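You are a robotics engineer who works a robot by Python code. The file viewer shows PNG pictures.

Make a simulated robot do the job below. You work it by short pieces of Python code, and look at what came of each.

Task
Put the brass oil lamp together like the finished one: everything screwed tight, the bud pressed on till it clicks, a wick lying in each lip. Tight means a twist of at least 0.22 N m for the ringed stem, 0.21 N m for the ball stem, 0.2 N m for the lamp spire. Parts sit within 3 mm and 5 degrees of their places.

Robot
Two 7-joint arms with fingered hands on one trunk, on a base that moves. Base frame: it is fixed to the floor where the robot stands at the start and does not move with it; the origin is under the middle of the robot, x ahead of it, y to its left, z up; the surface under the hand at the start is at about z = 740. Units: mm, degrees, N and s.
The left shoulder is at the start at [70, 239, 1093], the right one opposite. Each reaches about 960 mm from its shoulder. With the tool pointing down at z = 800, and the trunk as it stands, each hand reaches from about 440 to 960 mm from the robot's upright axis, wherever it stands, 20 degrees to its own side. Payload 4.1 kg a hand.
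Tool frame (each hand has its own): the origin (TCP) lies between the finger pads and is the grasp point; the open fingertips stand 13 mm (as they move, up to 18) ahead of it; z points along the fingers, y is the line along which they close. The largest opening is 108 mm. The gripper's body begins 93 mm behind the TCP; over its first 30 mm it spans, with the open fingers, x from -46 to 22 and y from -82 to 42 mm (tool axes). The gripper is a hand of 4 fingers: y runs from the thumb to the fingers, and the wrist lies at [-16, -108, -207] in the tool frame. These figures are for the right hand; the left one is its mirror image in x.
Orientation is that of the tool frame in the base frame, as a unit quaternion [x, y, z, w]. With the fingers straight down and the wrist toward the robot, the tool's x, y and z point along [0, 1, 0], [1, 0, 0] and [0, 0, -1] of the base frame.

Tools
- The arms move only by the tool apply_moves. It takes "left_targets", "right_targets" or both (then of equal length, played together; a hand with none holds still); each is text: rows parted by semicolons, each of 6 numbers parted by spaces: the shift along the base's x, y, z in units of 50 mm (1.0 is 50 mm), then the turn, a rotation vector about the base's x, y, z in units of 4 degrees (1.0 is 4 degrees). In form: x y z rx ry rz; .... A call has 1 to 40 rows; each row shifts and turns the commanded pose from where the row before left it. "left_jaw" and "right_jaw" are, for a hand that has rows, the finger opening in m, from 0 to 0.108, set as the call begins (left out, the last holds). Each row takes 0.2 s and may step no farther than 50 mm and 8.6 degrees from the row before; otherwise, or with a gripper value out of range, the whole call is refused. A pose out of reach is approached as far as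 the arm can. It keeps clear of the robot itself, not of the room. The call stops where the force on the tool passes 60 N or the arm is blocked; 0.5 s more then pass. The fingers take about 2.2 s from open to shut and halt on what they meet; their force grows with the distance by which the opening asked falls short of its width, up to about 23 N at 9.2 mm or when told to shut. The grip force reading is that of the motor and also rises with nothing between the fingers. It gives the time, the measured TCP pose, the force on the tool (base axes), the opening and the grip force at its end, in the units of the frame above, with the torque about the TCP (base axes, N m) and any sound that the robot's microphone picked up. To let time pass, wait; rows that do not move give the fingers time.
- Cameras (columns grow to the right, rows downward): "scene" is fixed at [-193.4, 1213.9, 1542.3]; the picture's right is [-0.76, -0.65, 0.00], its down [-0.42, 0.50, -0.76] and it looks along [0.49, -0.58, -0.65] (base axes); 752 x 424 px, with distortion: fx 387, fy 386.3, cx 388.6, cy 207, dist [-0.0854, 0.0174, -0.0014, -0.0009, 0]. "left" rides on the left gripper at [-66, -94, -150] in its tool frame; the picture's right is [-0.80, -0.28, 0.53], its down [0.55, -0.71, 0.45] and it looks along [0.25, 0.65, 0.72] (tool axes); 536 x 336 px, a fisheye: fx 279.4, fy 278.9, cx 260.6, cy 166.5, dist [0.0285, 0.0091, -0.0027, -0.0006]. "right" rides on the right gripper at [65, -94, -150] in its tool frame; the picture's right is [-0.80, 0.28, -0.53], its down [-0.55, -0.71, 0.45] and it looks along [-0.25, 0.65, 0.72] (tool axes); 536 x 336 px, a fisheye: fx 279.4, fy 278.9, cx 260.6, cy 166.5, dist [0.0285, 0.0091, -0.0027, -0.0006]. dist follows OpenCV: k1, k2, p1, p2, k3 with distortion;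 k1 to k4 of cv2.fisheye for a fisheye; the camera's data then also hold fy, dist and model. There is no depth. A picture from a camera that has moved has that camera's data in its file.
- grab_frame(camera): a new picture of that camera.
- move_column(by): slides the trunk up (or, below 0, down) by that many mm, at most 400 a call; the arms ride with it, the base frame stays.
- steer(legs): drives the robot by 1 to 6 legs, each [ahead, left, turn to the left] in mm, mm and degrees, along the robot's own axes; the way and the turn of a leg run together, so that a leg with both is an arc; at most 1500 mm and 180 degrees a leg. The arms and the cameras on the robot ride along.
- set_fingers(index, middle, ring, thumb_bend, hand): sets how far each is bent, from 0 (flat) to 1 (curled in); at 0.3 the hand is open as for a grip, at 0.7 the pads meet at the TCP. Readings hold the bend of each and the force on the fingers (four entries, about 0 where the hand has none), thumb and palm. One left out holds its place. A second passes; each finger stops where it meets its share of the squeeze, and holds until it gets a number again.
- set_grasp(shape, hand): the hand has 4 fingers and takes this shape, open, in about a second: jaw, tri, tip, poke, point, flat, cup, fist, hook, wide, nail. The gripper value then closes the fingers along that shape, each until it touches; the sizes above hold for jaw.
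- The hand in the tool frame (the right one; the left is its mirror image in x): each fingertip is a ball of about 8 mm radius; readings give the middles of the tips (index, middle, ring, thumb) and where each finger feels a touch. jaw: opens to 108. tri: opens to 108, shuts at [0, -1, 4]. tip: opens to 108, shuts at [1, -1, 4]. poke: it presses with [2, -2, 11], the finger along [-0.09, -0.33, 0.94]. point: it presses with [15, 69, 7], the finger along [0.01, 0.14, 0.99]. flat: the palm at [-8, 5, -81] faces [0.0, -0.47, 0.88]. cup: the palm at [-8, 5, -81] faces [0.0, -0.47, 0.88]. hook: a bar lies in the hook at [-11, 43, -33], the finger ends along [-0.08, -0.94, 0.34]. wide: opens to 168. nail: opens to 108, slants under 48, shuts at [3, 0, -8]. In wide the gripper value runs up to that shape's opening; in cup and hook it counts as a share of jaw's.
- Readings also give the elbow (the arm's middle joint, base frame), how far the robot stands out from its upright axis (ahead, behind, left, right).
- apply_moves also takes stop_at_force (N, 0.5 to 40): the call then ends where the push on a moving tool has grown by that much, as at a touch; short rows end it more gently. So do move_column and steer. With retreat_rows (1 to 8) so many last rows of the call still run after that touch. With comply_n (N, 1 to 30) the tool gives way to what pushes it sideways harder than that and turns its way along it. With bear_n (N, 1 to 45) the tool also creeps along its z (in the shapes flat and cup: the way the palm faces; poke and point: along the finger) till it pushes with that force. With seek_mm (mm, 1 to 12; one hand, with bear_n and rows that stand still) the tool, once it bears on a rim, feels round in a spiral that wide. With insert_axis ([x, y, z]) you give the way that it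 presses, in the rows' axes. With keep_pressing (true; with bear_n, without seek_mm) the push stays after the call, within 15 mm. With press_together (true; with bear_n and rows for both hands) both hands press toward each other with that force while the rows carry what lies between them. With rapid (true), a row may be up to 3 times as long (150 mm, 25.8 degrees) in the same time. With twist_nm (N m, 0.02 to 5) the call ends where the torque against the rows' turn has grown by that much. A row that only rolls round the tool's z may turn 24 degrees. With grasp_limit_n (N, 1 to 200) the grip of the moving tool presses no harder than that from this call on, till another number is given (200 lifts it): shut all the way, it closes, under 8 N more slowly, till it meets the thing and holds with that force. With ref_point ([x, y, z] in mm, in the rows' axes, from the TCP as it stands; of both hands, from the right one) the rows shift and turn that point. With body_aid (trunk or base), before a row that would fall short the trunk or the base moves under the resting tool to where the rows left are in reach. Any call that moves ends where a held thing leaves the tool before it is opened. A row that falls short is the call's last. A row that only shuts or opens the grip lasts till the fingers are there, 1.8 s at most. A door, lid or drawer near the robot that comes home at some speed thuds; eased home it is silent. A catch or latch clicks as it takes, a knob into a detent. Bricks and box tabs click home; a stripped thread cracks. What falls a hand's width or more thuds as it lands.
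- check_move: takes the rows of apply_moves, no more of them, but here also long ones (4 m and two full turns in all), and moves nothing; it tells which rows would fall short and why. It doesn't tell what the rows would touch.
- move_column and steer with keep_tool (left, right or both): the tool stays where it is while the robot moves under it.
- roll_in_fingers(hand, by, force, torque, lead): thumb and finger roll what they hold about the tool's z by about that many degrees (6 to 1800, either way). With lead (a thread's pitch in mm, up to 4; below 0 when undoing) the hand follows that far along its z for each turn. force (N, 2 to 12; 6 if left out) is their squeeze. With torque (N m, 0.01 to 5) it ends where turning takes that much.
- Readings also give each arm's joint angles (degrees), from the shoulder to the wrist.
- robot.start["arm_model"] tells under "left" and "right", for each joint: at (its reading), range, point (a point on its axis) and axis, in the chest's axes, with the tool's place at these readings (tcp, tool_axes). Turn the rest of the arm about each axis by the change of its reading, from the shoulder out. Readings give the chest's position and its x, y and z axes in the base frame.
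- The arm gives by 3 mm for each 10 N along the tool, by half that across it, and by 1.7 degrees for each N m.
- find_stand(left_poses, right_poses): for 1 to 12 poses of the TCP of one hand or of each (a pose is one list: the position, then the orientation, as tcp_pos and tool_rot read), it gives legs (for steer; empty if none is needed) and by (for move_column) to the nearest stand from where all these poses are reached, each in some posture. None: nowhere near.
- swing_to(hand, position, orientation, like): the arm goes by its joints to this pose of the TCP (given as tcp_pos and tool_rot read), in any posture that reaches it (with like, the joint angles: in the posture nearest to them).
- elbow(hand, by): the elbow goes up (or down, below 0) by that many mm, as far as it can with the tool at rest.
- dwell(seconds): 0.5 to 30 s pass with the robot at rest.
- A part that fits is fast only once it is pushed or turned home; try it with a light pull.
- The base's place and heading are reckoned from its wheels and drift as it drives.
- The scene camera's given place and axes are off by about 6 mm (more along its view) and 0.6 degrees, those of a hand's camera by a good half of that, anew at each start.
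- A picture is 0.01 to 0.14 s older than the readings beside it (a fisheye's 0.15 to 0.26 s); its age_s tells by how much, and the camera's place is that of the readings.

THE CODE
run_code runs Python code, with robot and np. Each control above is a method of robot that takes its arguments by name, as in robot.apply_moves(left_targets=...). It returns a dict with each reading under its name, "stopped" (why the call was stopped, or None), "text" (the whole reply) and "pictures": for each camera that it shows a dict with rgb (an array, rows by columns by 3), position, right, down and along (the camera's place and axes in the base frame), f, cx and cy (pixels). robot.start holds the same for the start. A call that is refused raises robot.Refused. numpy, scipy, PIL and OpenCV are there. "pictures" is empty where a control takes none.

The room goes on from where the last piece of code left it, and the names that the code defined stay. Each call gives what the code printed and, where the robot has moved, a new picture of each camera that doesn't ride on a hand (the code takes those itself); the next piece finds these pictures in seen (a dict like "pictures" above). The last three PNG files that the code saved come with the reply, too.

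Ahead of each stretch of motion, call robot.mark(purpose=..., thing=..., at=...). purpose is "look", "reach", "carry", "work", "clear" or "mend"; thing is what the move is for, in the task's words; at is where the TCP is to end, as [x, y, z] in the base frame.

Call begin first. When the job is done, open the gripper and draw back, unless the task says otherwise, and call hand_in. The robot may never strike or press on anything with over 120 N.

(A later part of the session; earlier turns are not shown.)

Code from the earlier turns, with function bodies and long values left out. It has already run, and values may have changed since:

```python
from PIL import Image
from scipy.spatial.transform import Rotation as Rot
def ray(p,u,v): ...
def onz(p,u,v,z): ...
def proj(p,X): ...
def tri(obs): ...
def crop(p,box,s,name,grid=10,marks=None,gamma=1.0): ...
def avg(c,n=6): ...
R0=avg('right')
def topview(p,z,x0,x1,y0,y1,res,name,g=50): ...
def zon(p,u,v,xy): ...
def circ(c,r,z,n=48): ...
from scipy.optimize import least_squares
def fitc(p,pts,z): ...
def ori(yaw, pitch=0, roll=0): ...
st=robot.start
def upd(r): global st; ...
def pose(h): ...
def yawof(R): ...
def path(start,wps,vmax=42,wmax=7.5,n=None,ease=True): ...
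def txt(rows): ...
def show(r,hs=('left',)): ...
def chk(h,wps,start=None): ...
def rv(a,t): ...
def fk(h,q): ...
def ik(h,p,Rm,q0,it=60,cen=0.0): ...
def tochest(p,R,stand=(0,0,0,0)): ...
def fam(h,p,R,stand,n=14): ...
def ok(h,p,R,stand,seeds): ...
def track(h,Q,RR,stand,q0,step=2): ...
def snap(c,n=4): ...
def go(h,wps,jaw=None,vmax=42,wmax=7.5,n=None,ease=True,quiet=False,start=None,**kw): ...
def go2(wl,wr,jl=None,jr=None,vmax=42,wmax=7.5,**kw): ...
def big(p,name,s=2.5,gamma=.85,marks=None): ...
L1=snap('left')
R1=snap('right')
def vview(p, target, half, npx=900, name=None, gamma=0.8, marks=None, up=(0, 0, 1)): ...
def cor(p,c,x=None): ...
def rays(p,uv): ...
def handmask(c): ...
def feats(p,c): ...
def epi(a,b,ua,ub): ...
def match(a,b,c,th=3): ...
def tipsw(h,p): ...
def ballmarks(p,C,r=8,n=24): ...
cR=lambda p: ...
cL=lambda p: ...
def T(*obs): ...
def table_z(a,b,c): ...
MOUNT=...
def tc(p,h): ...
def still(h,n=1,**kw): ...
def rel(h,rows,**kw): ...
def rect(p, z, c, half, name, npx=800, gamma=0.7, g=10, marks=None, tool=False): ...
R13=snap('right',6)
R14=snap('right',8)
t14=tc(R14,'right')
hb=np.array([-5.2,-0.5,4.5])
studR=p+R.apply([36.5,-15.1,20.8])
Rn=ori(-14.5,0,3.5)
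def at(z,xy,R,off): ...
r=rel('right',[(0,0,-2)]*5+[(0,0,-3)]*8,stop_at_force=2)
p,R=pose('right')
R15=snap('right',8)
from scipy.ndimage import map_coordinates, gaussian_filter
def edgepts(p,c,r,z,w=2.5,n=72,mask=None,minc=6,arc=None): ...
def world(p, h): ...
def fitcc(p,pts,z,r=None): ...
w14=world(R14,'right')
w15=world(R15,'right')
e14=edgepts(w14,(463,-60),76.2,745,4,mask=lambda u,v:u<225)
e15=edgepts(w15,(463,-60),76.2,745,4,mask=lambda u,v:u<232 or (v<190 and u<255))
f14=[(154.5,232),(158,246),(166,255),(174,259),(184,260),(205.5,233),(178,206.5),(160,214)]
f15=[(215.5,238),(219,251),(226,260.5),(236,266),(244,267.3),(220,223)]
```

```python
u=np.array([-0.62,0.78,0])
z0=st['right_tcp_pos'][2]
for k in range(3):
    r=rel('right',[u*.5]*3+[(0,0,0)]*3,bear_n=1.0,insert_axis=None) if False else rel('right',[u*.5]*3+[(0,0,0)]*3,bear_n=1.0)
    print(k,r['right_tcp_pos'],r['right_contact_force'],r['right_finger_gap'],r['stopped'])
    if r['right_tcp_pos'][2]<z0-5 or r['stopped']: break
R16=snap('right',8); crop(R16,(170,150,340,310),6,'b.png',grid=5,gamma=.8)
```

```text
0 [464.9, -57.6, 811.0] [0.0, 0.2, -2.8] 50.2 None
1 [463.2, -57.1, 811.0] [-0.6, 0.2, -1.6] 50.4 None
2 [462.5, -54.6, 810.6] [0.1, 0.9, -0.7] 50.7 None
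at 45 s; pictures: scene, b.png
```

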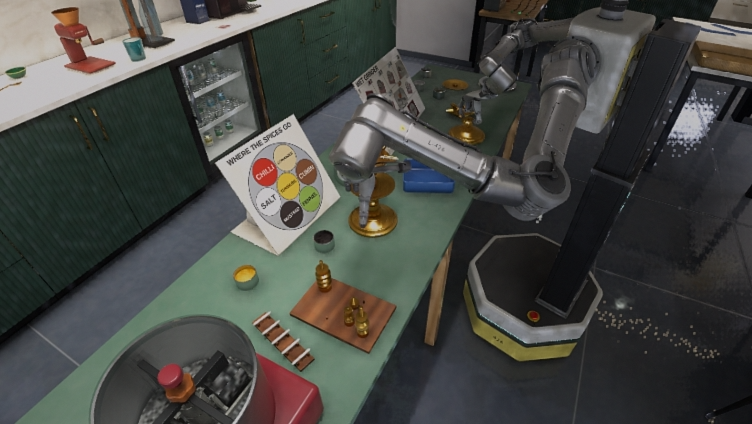

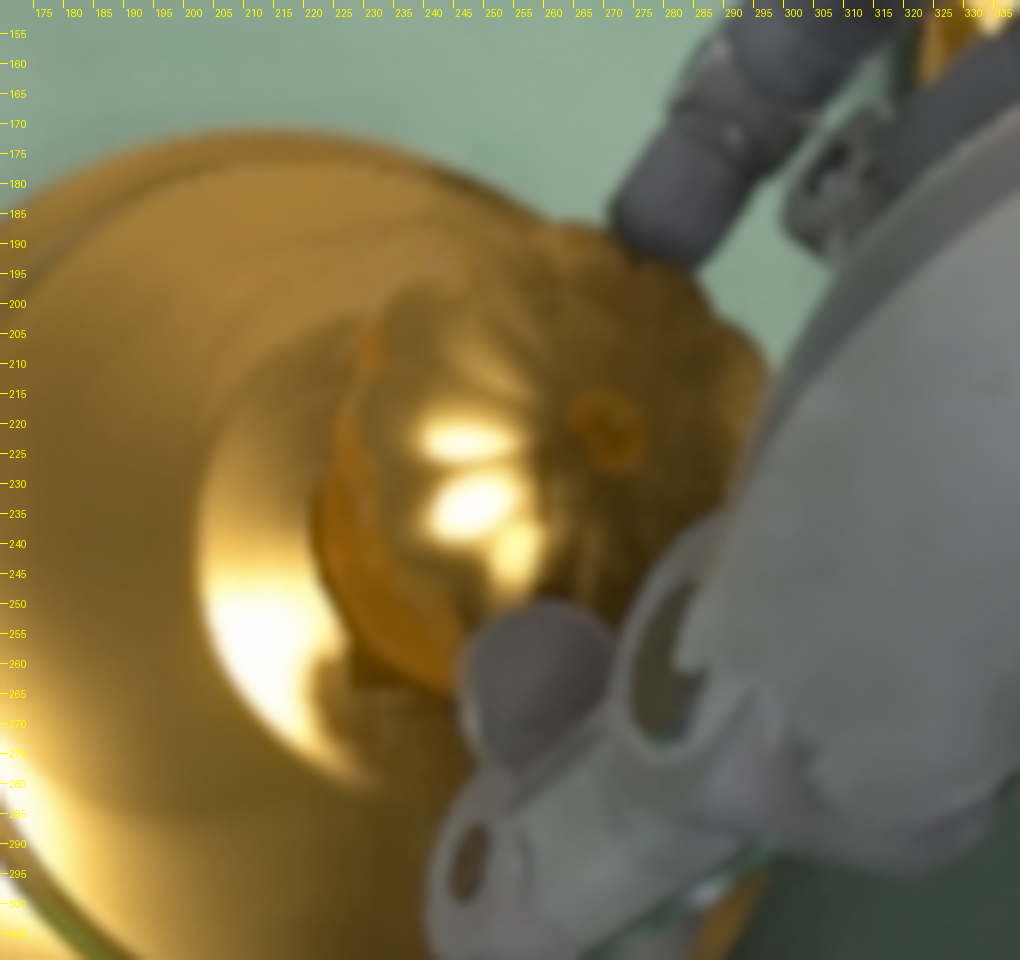

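```python
ims=[crop(p,(255,178,305,232),9,'t.png',grid=5,gamma=.7) for p in (R13,R14,R15,R16)]
W=Image.new('RGB',(ims[0].width*2,ims[0].height*2))
for i,m in enumerate(ims): W.paste(m,((i%2)*m.width,(i//2)*m.height))
W.save('a.png')
r=upd(robot.dwell(seconds=1.0)); print(r['right_contact_force'],r['right_torque'],r['right_tcp_pos'],r['left_contact_force'],r['right_finger forces'])
print([l for l in r['text'].split('\n') if 'touch' in l or 'mean' in l])
w16=world(R16,'right')
e16=edgepts(w16,(463,-60),76.2,745,4,mask=lambda u,v:u<232 or (v<190 and u<255)); print('R16 rim',fitcc(w16,e16,745), R16['tcp']+R16['R'].apply(onz(tc(R16,'right'),271.2,221.3,-9.5)))
```

```text
[-1.5, -1.0, -1.0] [0.02, 0.01, -0.03] [462.4, -54.3, 810.1] [-0.2, 0.6, 0.2] [7.0, 0.0, 0.0, 0.0, 7.9, 0.0]
['left_mean force: [-0.16, -0.02, -0.01]', 'right_mean force: [-0.63, -0.29, -0.22]', 'right_touch: [[0.8, 26.3, -4.8], -, -, [-3.7, -26.3, -0.1]]']
R16 rim (array([463.27, -62.15,  76.13]), np.float64(0.19), 35) [460.96018754 -58.90051684 819.83919166]
at 46 s; pictures: scene, t.png, a.png
```

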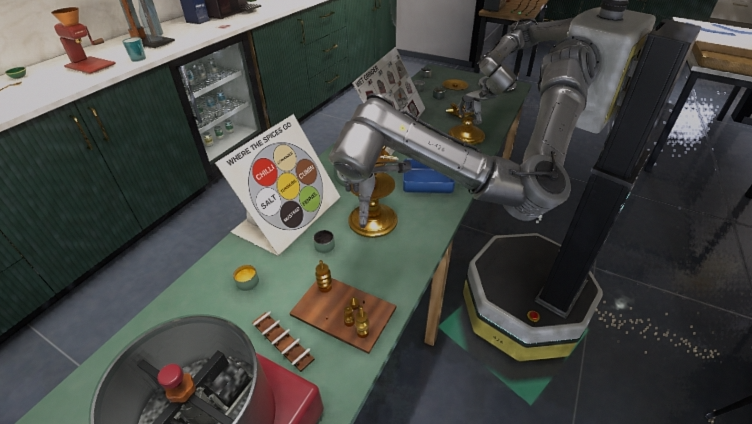

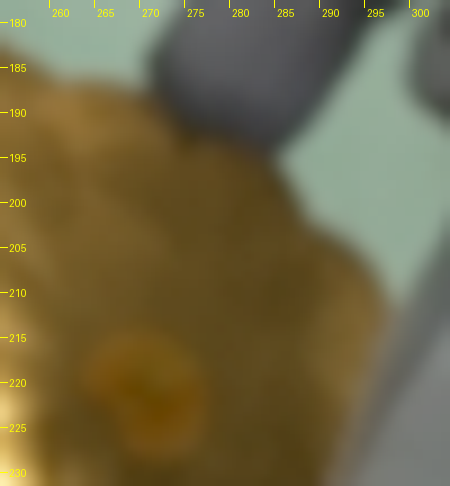

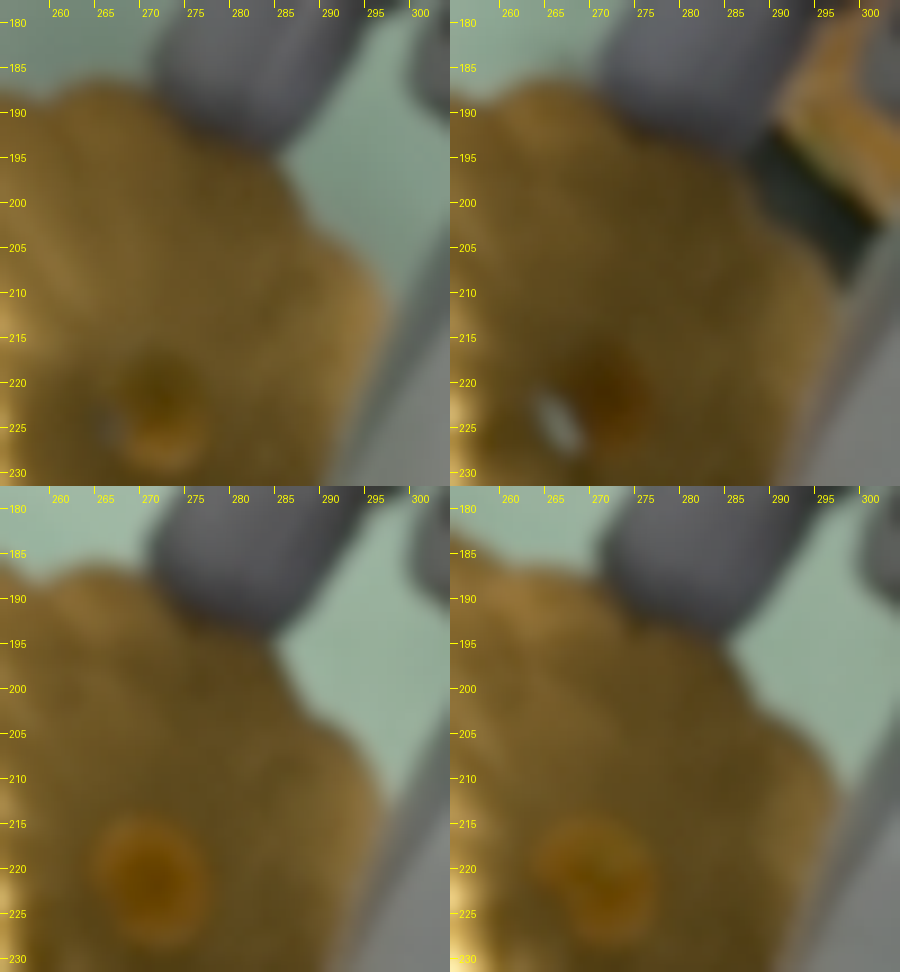

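```python
def brief(r,h): print('t',r['clock'],r[h+'_tcp_pos'],'yaw %.1f'%yawof(Rot.from_quat(r[h+'_tool_rot'])),'F',r[h+'_contact_force'],'mean',r.get(h+'_mean force'),'T',r[h+'_torque'],'gap',r[h+'_finger_gap'],'grip',r[h+'_grasp_force'],'touch',r.get(h+'_touch'),r['stopped'] or '',[l for l in r['text'].split('\n') if not l.startswith(('left_','right_','clock','trunk','robot x','stands','chest','left joints','right joints','stopped'))])
u=np.array([-0.9,-0.4,0])
r=rel('right',[u*.4]*3+[(0,0,0)]*5,bear_n=2.5); brief(r,'right')
R17=snap('right',8); crop(R17,(170,150,340,310),6,'b.png',grid=5,gamma=.8)
```

```text
t 47.7 [461.2, -55.5, 805.7] yaw -14.5 F [0.3, -1.7, -2.1] mean [0.02, -0.89, -1.43] T [-0.01, -0.04, 0.0] gap 50.5 grip 10.1 touch [[0.9, 27.1, -4.9], None, None, [-4.0, -26.4, -0.2]]  []
at 48 s; pictures: scene, b.png
```

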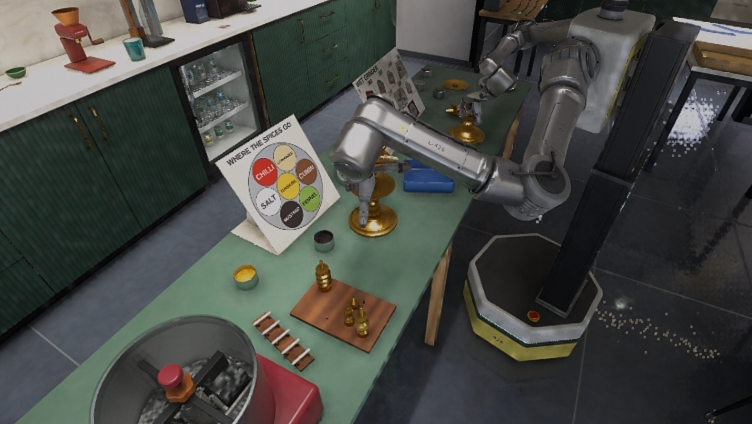

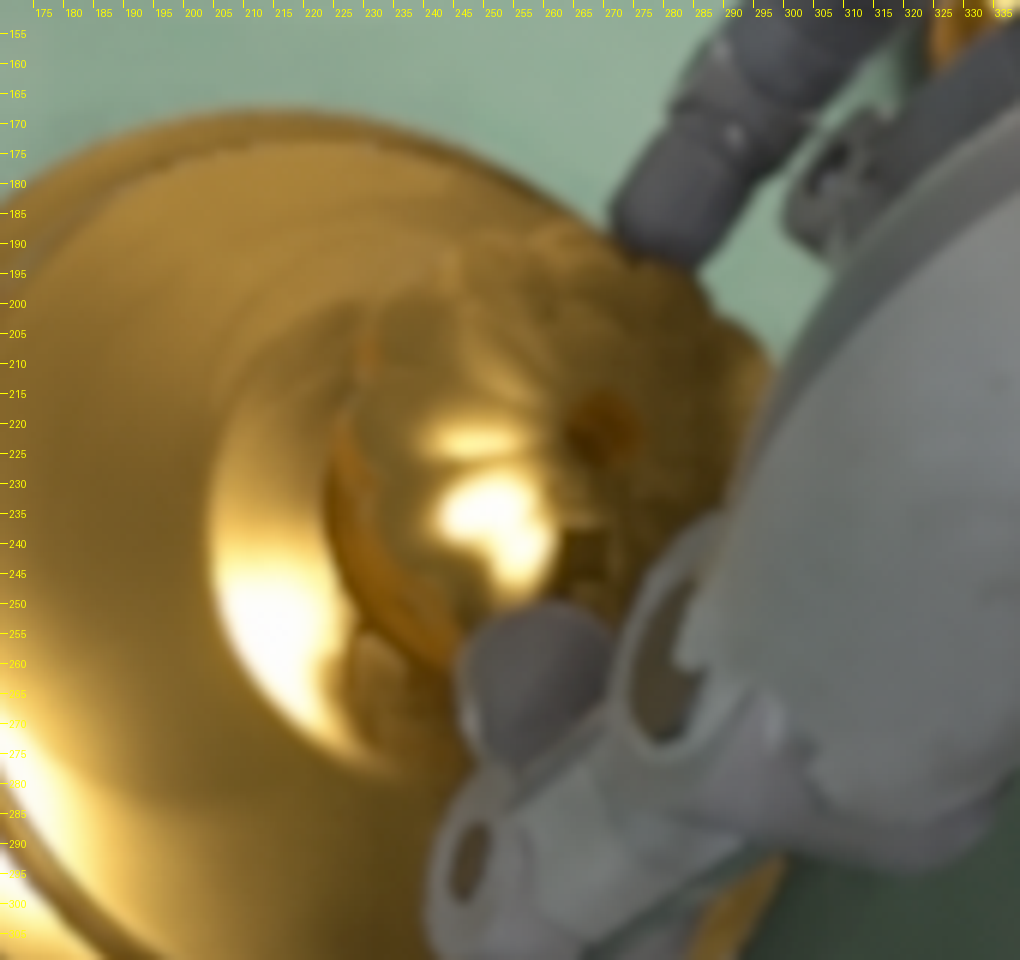

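```python
r=rel('right',[(0,-.6,-1),(0,-.6,-1.5),(0,-.4,-2),(0,0,-2.5),(0,0,-2.5),(0,0,-2.5),(0,0,0),(0,0,0),(0,0,0)],stop_at_force=3.5); brief(r,'right')
R18=snap('right',8); crop(R18,(170,150,340,310),6,'b.png',grid=5,gamma=.8)
```

```text
t 50.0 [462.2, -56.4, 793.0] yaw -14.5 F [-0.1, 0.0, -2.8] mean [0.35, -0.27, -2.0] T [0.0, -0.02, -0.02] gap 50.5 grip 9.6 touch [[1.0, 25.2, -5.6], None, None, [-3.8, -25.5, -0.3]]  []
at 50 s; pictures: scene, b.png
```

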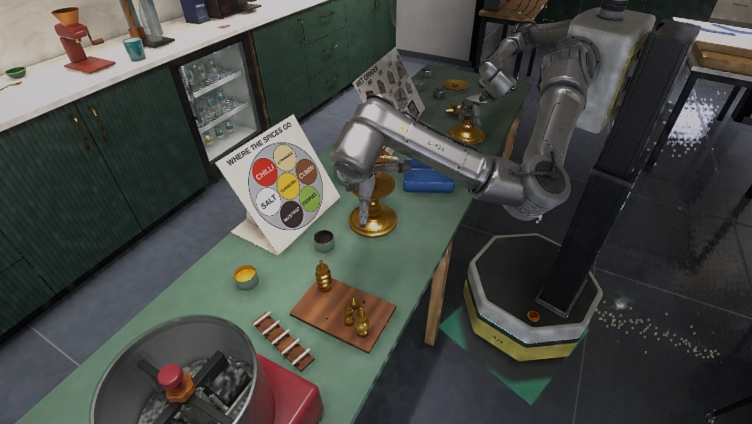

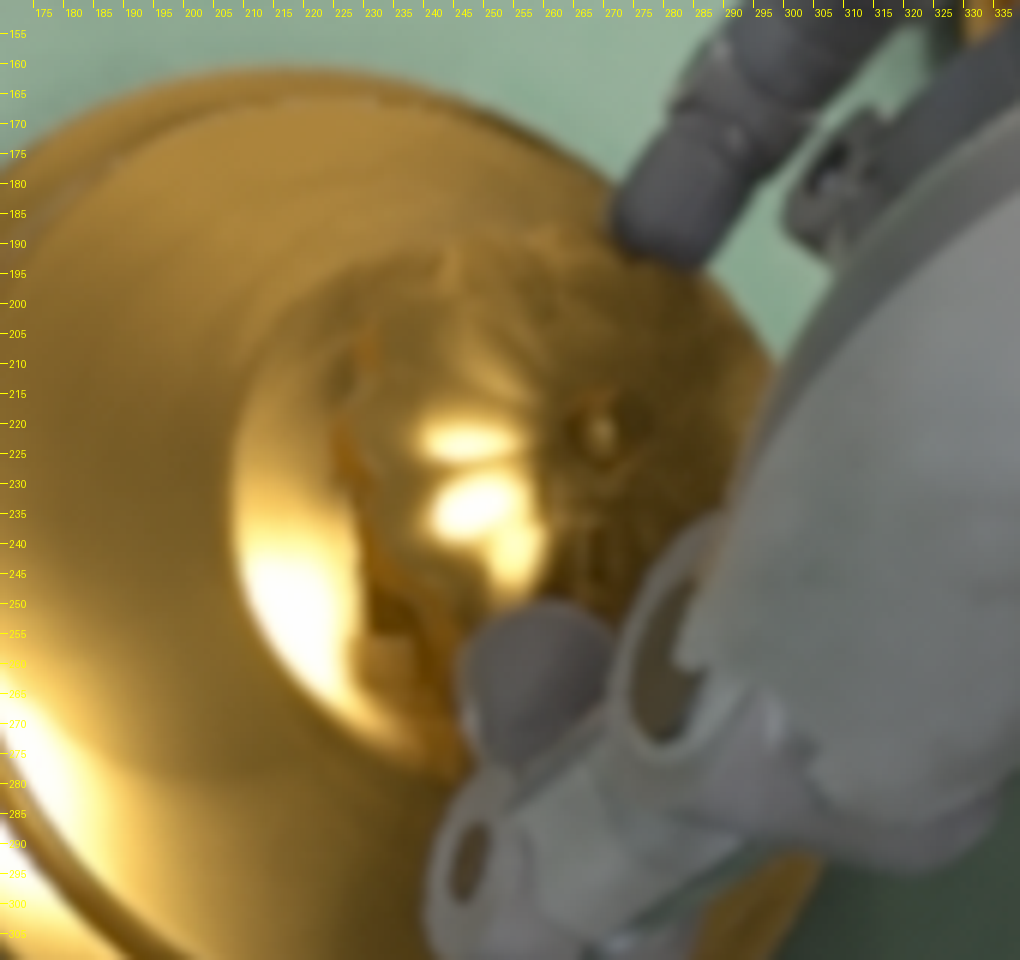

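```python
r=rel('right',[(0,0,-2.5)]*8,stop_at_force=3); brief(r,'right')
R19=snap('right',8); crop(R19,(170,150,340,310),6,'b.png',grid=5,gamma=.8)
```

```text
t 51.3 [462.2, -56.0, 787.6] yaw -14.5 F [-0.1, 0.4, -1.9] mean None T [0.01, -0.02, -0.01] gap 50.6 grip 9.9 touch [[1.6, 27.3, -5.5], None, None, [-3.9, -27.0, -1.0]] stopped in row 4 (right hand): the force on the tool changed by as much as was asked; the commanded pose now lies on the row's line, as far along as the tool got []
at 51 s; pictures: scene, b.png
```

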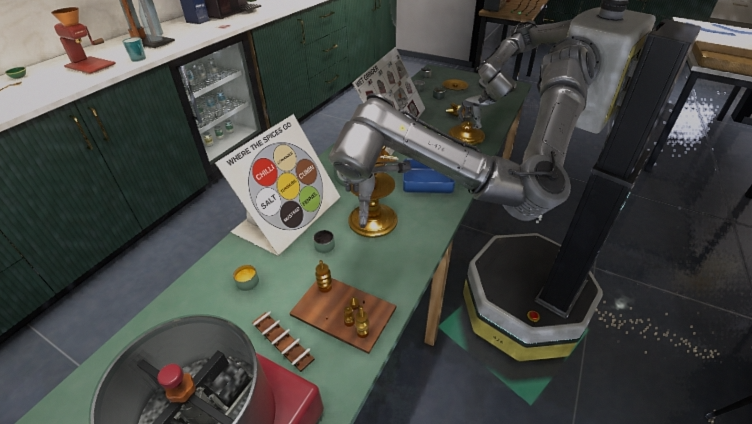

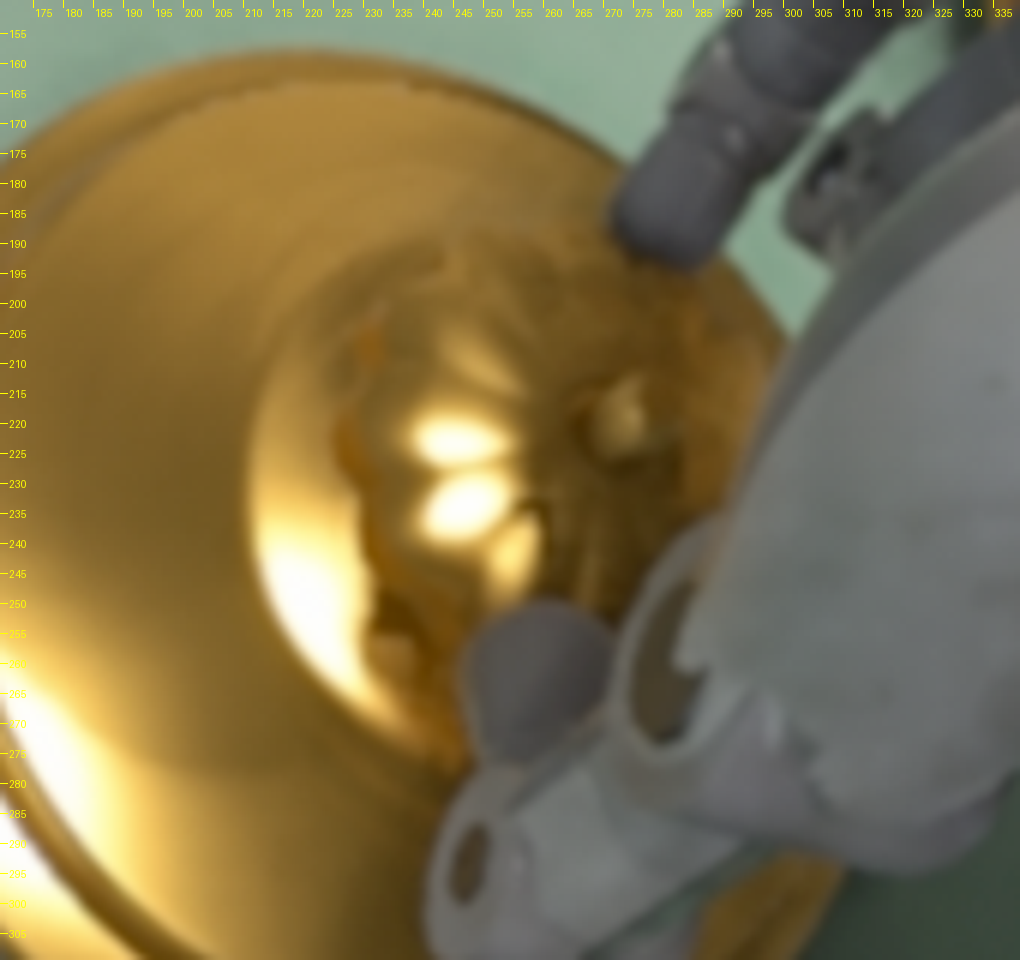

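```python
robot.mark(purpose='clear',thing='fluted collar',at=[462,-58,830])
r=rel('right',[(0,0,-.5),(0,0,0),(0,0,1),(0,0,1.5),(0,0,2)],right_jaw=0.066); brief(r,'right')
r=rel('right',[(0,0,6),(0,-2,14),(0,-6,16)]); brief(r,'right')
R20=snap('right',8); crop(R20,(130,150,340,330),5,'b.png',grid=5,gamma=.8)
robot.mark(purpose='reach',thing='drip plate',at=[765,-478,815])
go('right',[([560,-230,850],ori(-18)),([765,-478,815],ori(-20))])
R21=snap('right',8); big(R21,'a.png')
```

```text
t 53.6 [462.3, -56.3, 791.1] yaw -14.5 F [-0.4, -0.7, -0.5] mean None T [0.01, 0.0, -0.01] gap 66.2 grip 0.1 touch None  []
t 54.6 [460.3, -64.7, 826.2] yaw -14.5 F [-0.5, 0.2, 0.4] mean None T [-0.01, -0.03, -0.02] gap 66.2 grip 0.0 touch None  []
t 58.3 stopped None
right [766.5, -477.9, 814.1] yaw -20.4 z [-0.005 -0.003 -1.   ] F [0.7, -0.4, -1.5] T [0.02, 0.01, 0.0] gap 66.2 grip 0.0
   q [63.1, 60.8, -79.6, 53.7, -106.7, 37.8, -140.8] elbow [360.3, -506.8, 1159.1] ff [0.0, 0.0, 0.0, 0.0, 0.1, 0.0]
   | right joints allow a turn about the tool's z of: [70.0, -10.0]
at 58 s; pictures: scene, b.png, a.png
```

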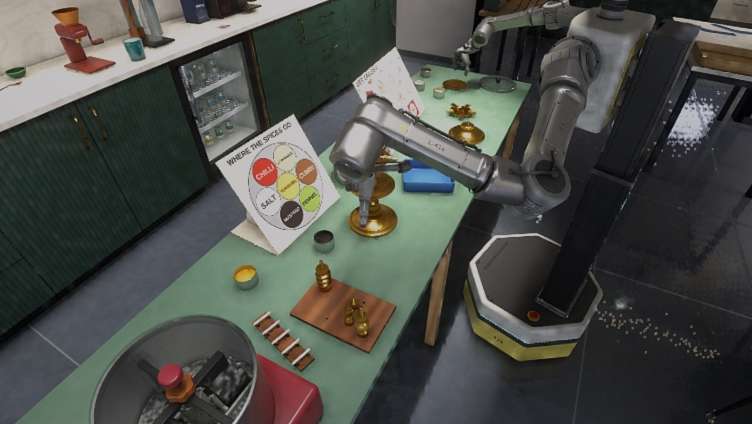

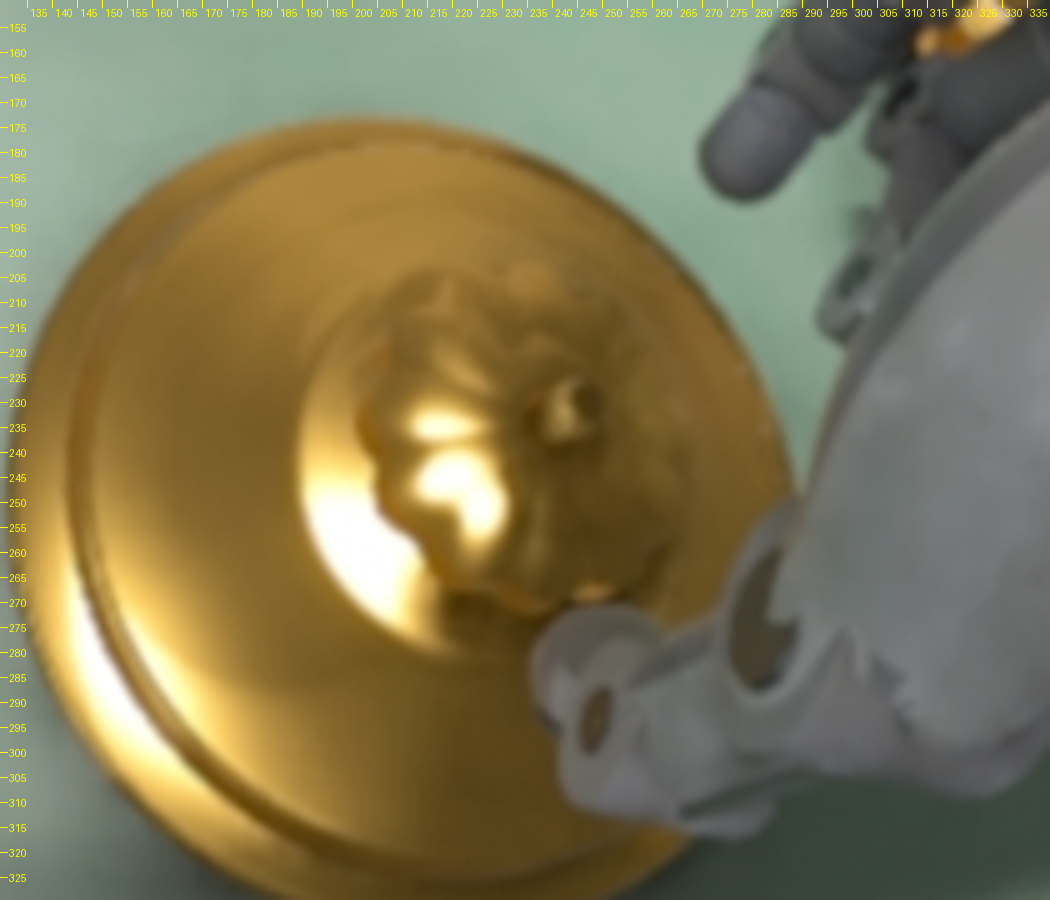

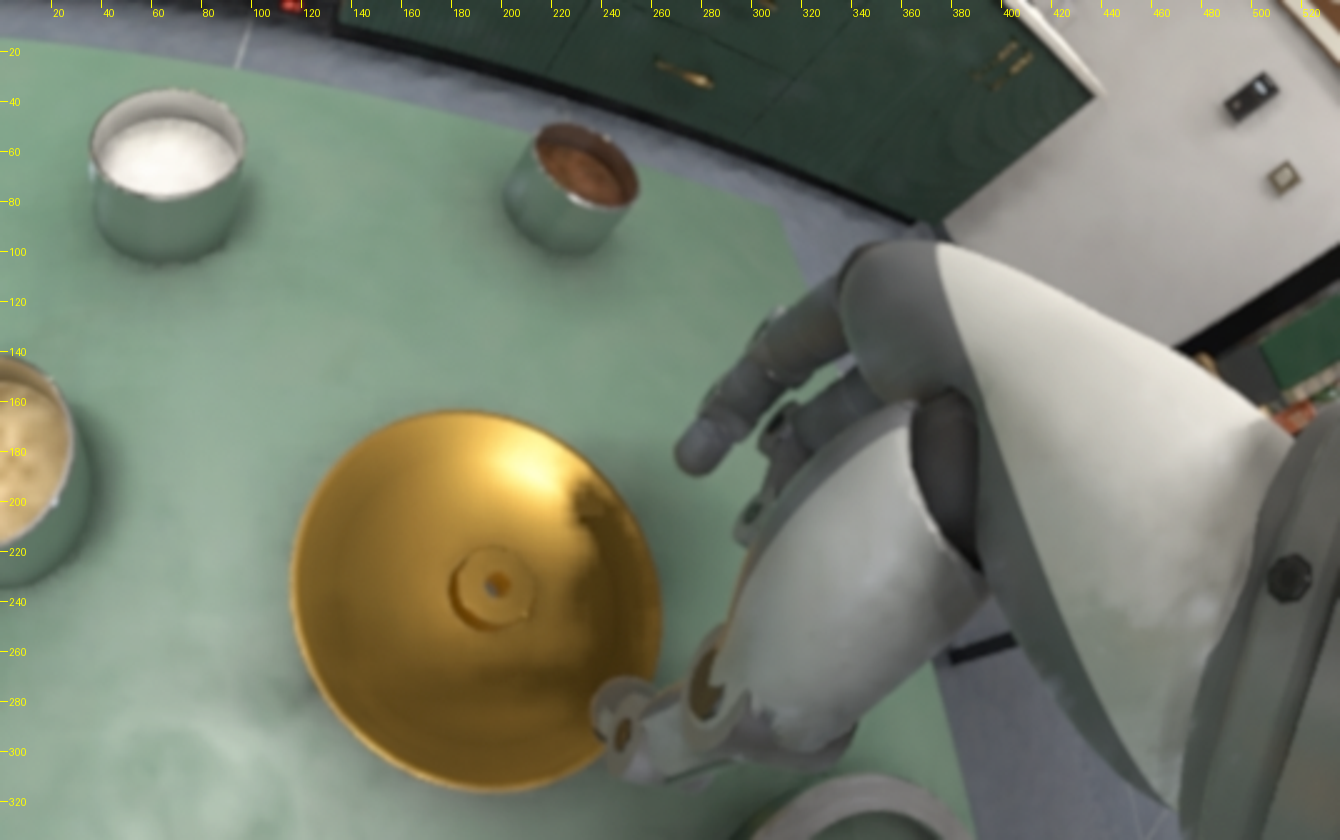

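```python
crop(R21,(170,205,230,265),15,'a.png',grid=5,gamma=.9)
w21=world(R21,'right')
T((cR(R0),404.5,274.7),(w21,198.6,234)); T((cR(R0),404.5,274.7),(cR(R21),198.6,234))
for z in (748,752,756):
    c=onz(w21,198.6,234,z); e=edgepts(w21,c,66,z,5,mask=lambda u,v:not(u>232 and v>262)); print(z,c.round(1),fitcc(w21,e,z))
crop(R0,(380,245,425,305),15,'b.png',grid=5,gamma=.8)
```

```text
[ 768.9 -456.   758.7] [0.4 0.4]
[ 769.8 -456.6  758.3] [1. 1.]
748 [ 772.7 -459.7  748. ] (array([ 772.38, -458.9 ,   66.36]), np.float64(0.38), 62)
752 [ 771.4 -458.3  752. ] (array([ 771.07, -457.53,   65.14]), np.float64(0.35), 62)
756 [ 770.1 -456.9  756. ] (array([ 769.83, -456.13,   63.94]), np.float64(0.33), 61)
at 58 s; pictures: a.png, b.png
```

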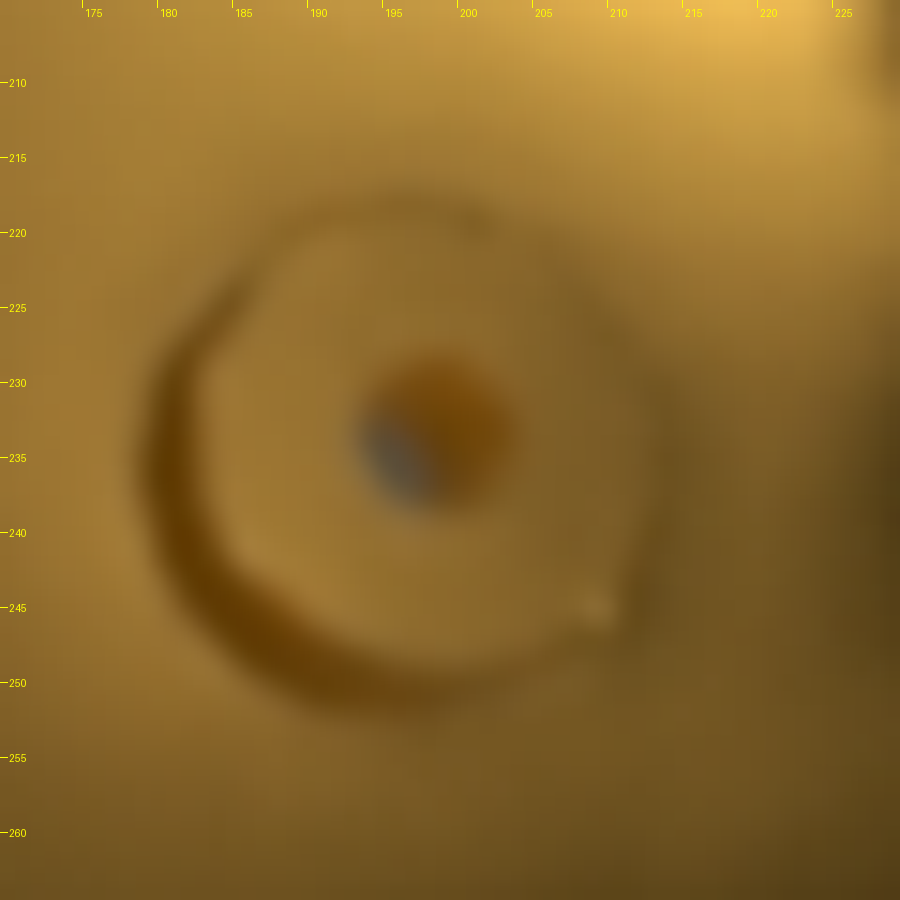

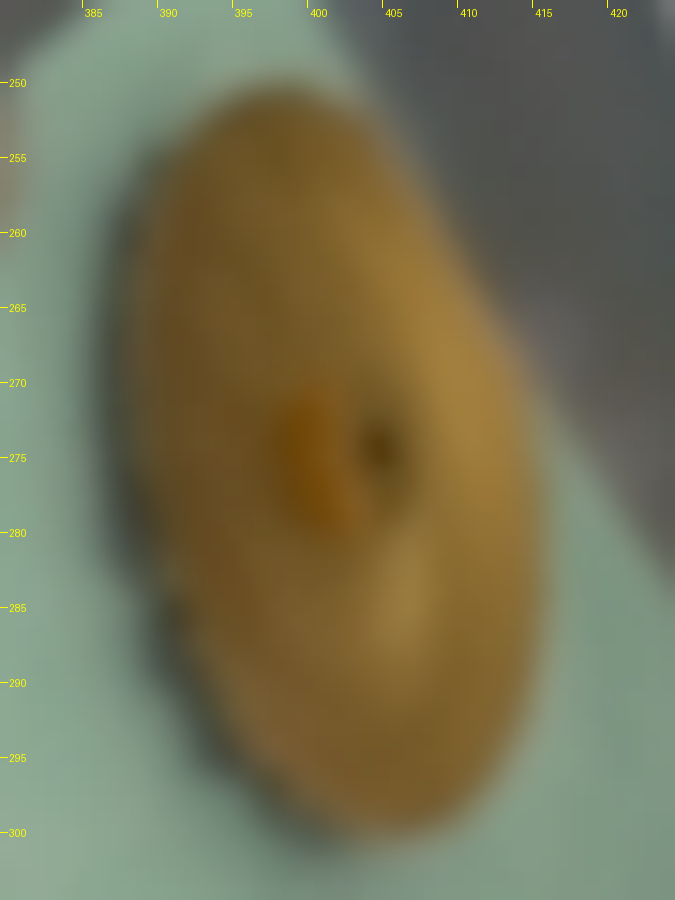

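```python
plate=np.array([770.2,-456.6,755])
robot.mark(purpose='reach',thing='drip plate',at=[773,-448,745])
r=upd(robot.set_grasp(shape='wide',hand='right')); print(r['right_fingertips'],r['right_finger_gap'])
Ry=ori(-22)
t=plate-Ry.apply([-7,0,0])
go('right',[([t[0],t[1],775],Ry)],jaw=0.150); print(st['right_fingertips'])
R22=snap('right',8); w22=world(R22,'right')
c=onz(w21,198.6,234,755); e=edgepts(w22,c,64.3,754,6,mask=lambda u,v:u<290); print(fitcc(w22,e,754))
big(R22,'a.png',marks=np.r_[e,ballmarks(tc(R22,'right'),np.array(st['right_fingertips']))])
```

```text
[[8.8, 91.6, -18.7], [-10.0, 85.0, -14.3], [-27.4, 85.0, -17.7], [-9.9, -89.2, -15.7]] 163.9
t 60.3 stopped None
right [771.5, -452.5, 776.5] yaw -21.6 z [ 0.005 -0.004 -1.   ] F [0.3, -1.0, -0.7] T [-0.05, -0.02, 0.0] gap 150.5 grip 0.0
   q [62.3, 56.0, -81.0, 51.4, -111.9, 36.4, -133.7] elbow [373.9, -482.3, 1139.3] ff [0.0, 0.0, 0.0, 0.0, 0.0, 0.0]
   | right joints allow a turn about the tool's z of: [70.0, -10.0]
[[8.4, 83.4, -12.2], [-10.2, 81.7, -10.5], [-27.2, 84.7, -14.0], [-9.6, -80.7, -10.2]]
(array([ 769.24, -456.2 ,   66.05]), np.float64(0.27), 48)
at 60 s; pictures: scene, a.png
```

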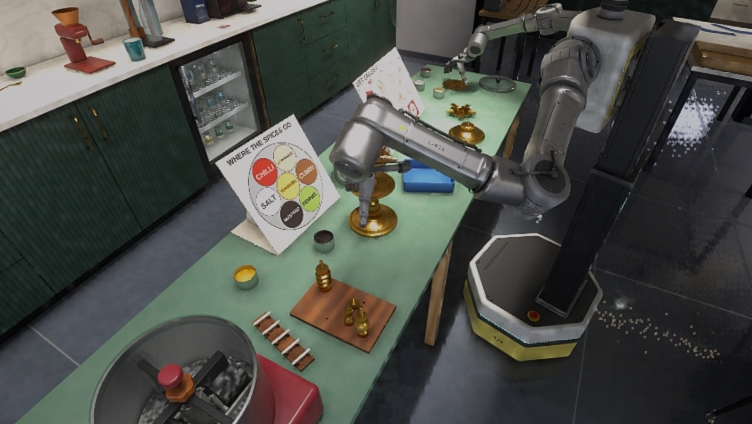

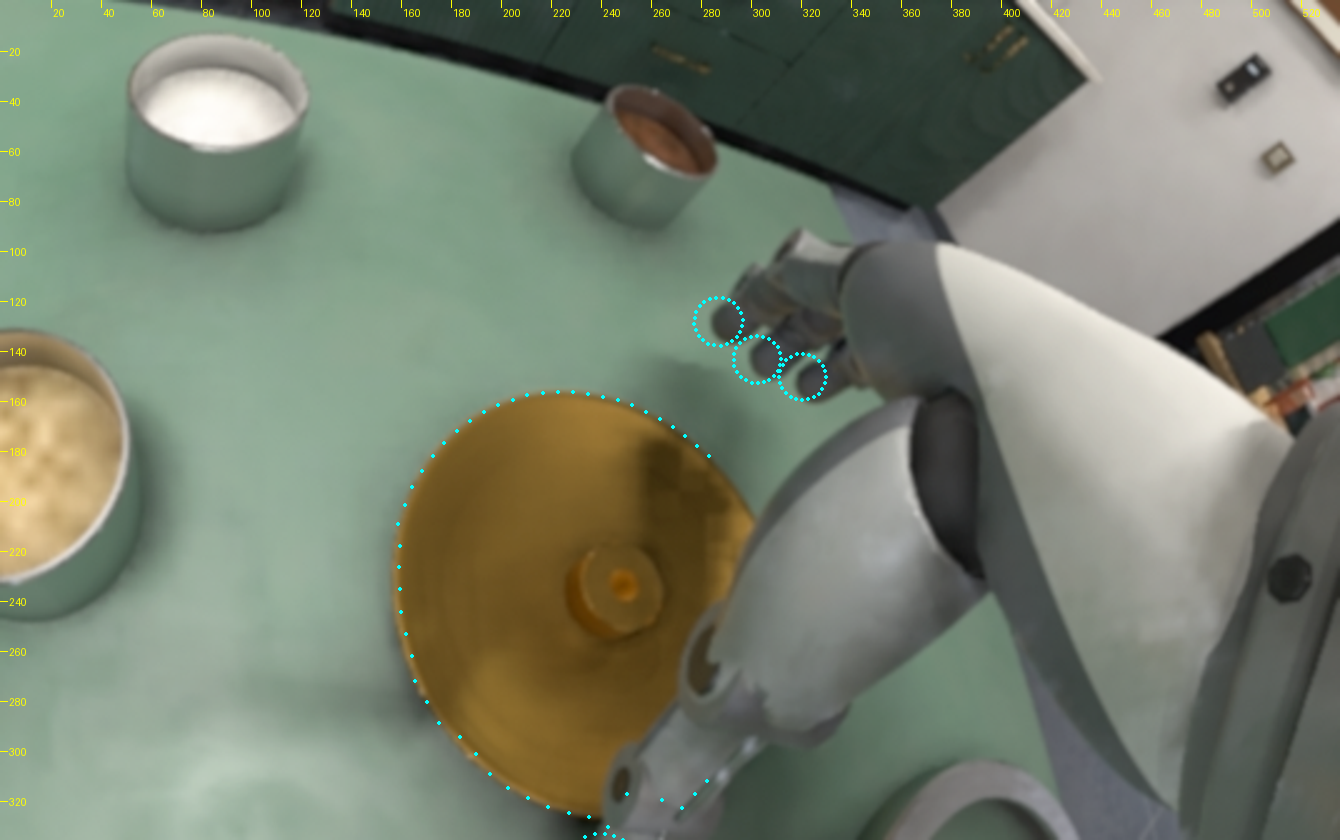

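```python
p,R=pose('right'); t=p+R.apply([8,-1.5,0])
go('right',[([t[0],t[1],752],Ry)],jaw=0.142,n=5,quiet=True); brief(st,'right'); print(st['right_fingertips'])
r=rel('right',[(0,0,-2.5)]*6,stop_at_force=3); brief(r,'right'); print(st['right_fingertips'])
R23=snap('right',6); big(R23,'a.png')
```

```text
t 61.7 [772.2, -443.4, 751.4] yaw -22.2 F [-0.1, 0.1, 0.0] mean None T [0.0, -0.03, 0.05] gap 141.8 grip 0.1 touch None  []
[[8.5, 77.4, -7.1], [-10.9, 79.5, -7.1], [-27.5, 78.6, -10.6], [-8.3, -77.0, -5.3]]
t 63.6 [773.2, -442.2, 741.8] yaw -22.2 F [-1.1, 0.2, 1.3] mean None T [-0.04, -0.05, 0.0] gap 143.2 grip 0.0 touch [None, [-13.3, 82.1, 2.5], None, None] stopped in row 6 (right hand): the force on the tool changed by as much as was asked; the commanded pose now lies on the row's line, as far along as the tool got []
[[9.0, 78.0, -8.0], [-10.2, 79.5, -6.6], [-27.5, 78.6, -10.6], [-9.6, -79.1, -6.3]]
at 64 s; pictures: scene, a.png
```

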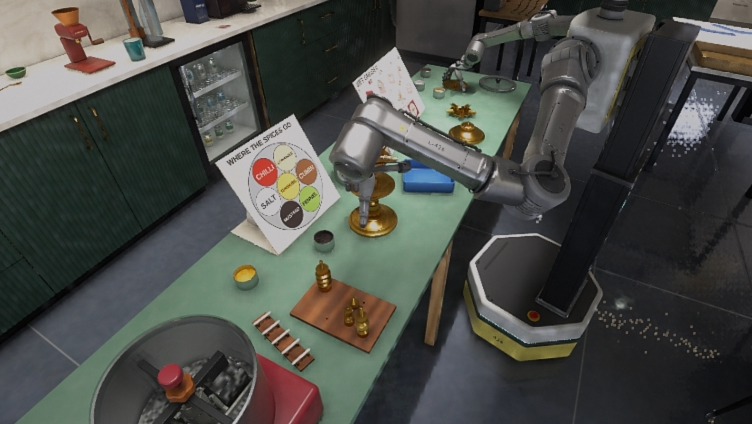

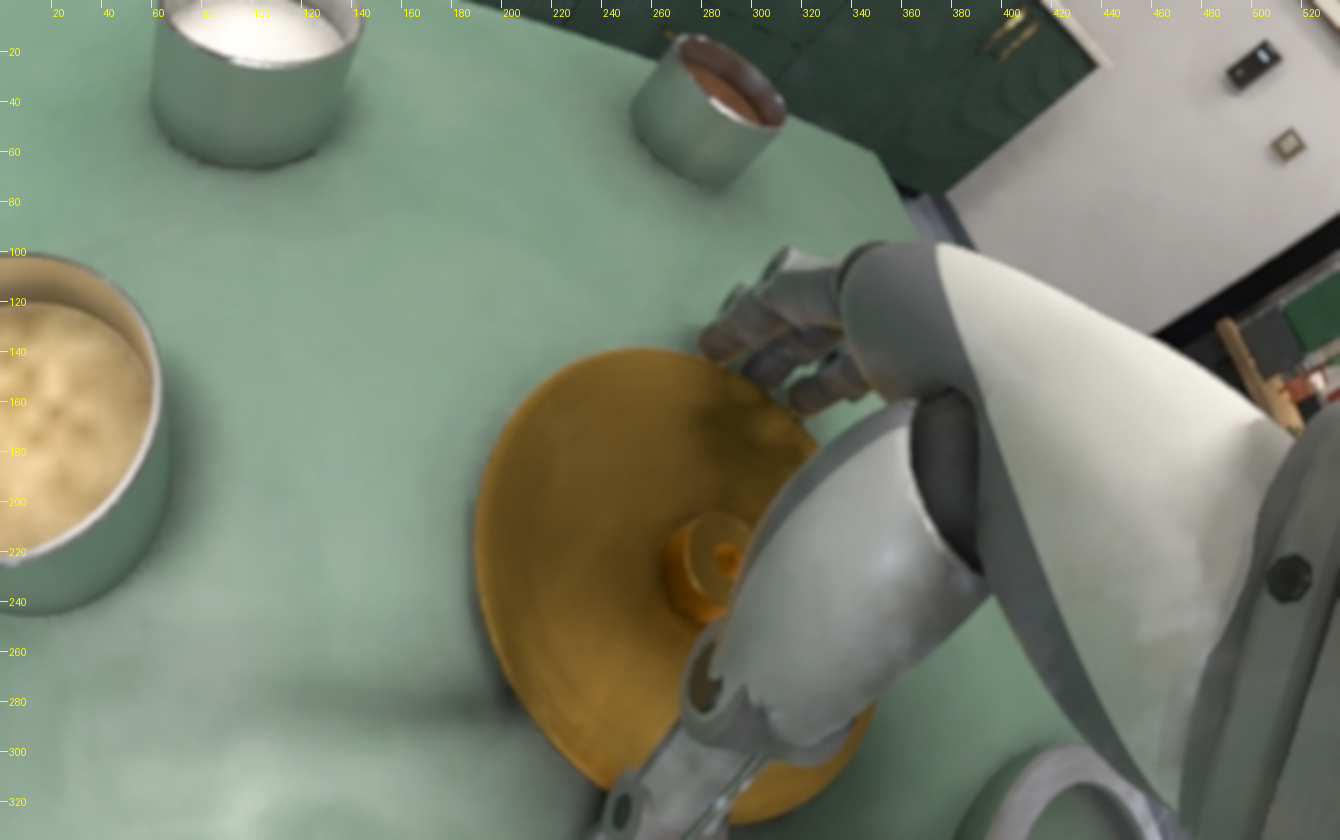

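```python
r=rel('right',[(0,0,1.5),(0,0,1.5)]+[(0,0,0)]*8,right_jaw=0.100,grasp_limit_n=12); brief(r,'right'); print(st['right_fingertips'],st['right_finger forces'])
R24=snap('right',6); big(R24,'a.png')
```

```text
t 66.1 [774.0, -443.7, 747.9] yaw -22.2 F [0.9, 0.1, 7.9] mean [0.48, -0.13, 6.59] T [-0.16, -0.24, -0.05] gap 129.7 grip 12.1 touch [[7.9, 58.4, -2.2], [-11.5, 69.1, 7.4], [-25.2, 58.2, -1.6], [-9.0, -68.5, -3.5]]  []
[[9.2, 64.3, 2.0], [-8.8, 67.7, 0.4], [-27.9, 65.6, -2.6], [-8.7, -74.8, -4.5]] [6.6, 5.9, 0.3, 0.0, 7.9, 0.0]
at 66 s; pictures: scene, a.png
```

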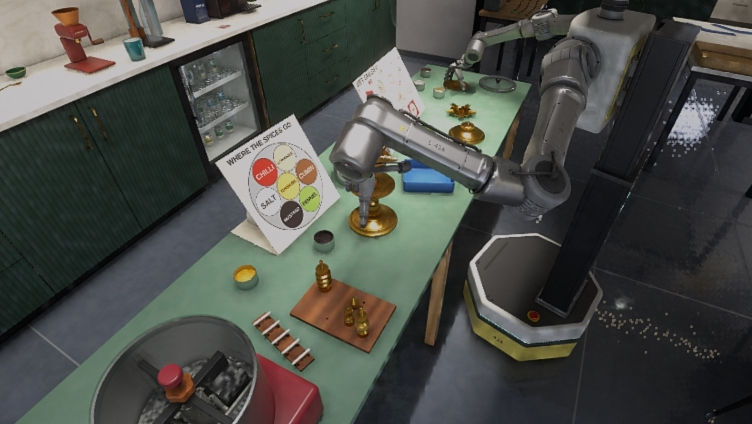

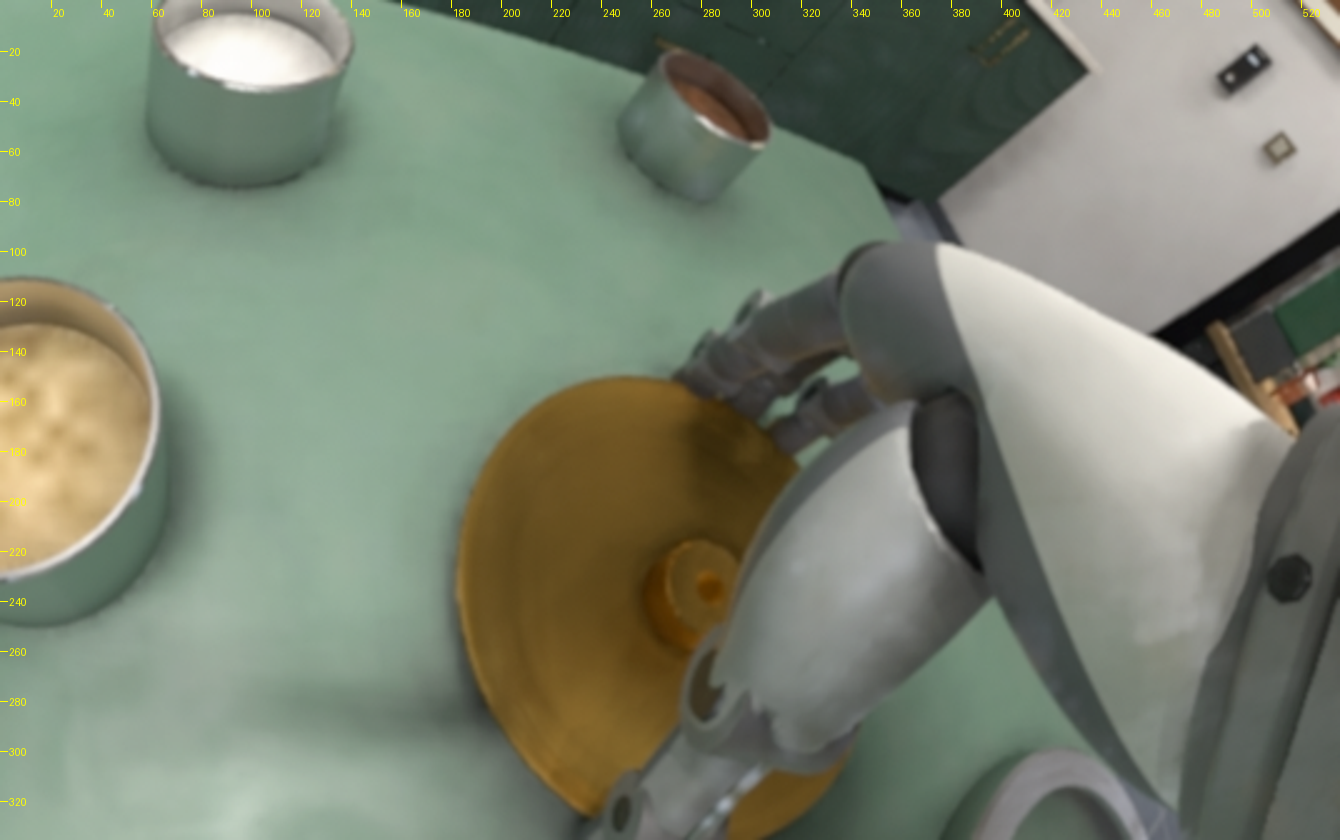

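```python
robot.mark(purpose='carry',thing='drip plate, held ready beside the lamp',at=[560,-330,860])
r=rel('right',[(0,0,2),(0,0,2),(0,0,3),(0,0,4),(0,0,5),(0,0,4),(0,0,0),(0,0,0),(0,0,0)]); brief(r,'right'); print(st['right_fingertips'],st['right_finger forces'])
R25=snap('right',6); big(R25,'a.png')
```

```text
t 67.9 [774.4, -443.0, 762.0] yaw -22.0 F [-0.8, 0.1, 0.6] mean None T [-0.02, 0.0, -0.01] gap 98.8 grip 4.9 touch None stopped in row 7 (right hand): the held thing left the tool; the commanded pose is now the measured one []
[[9.1, 51.0, 6.2], [-9.0, 54.7, 4.8], [-28.2, 66.8, -2.4], [-5.0, -51.8, 3.9]] [0.0, 0.2, 0.1, 0.0, 0.1, 0.0]
at 68 s; pictures: scene, a.png
```

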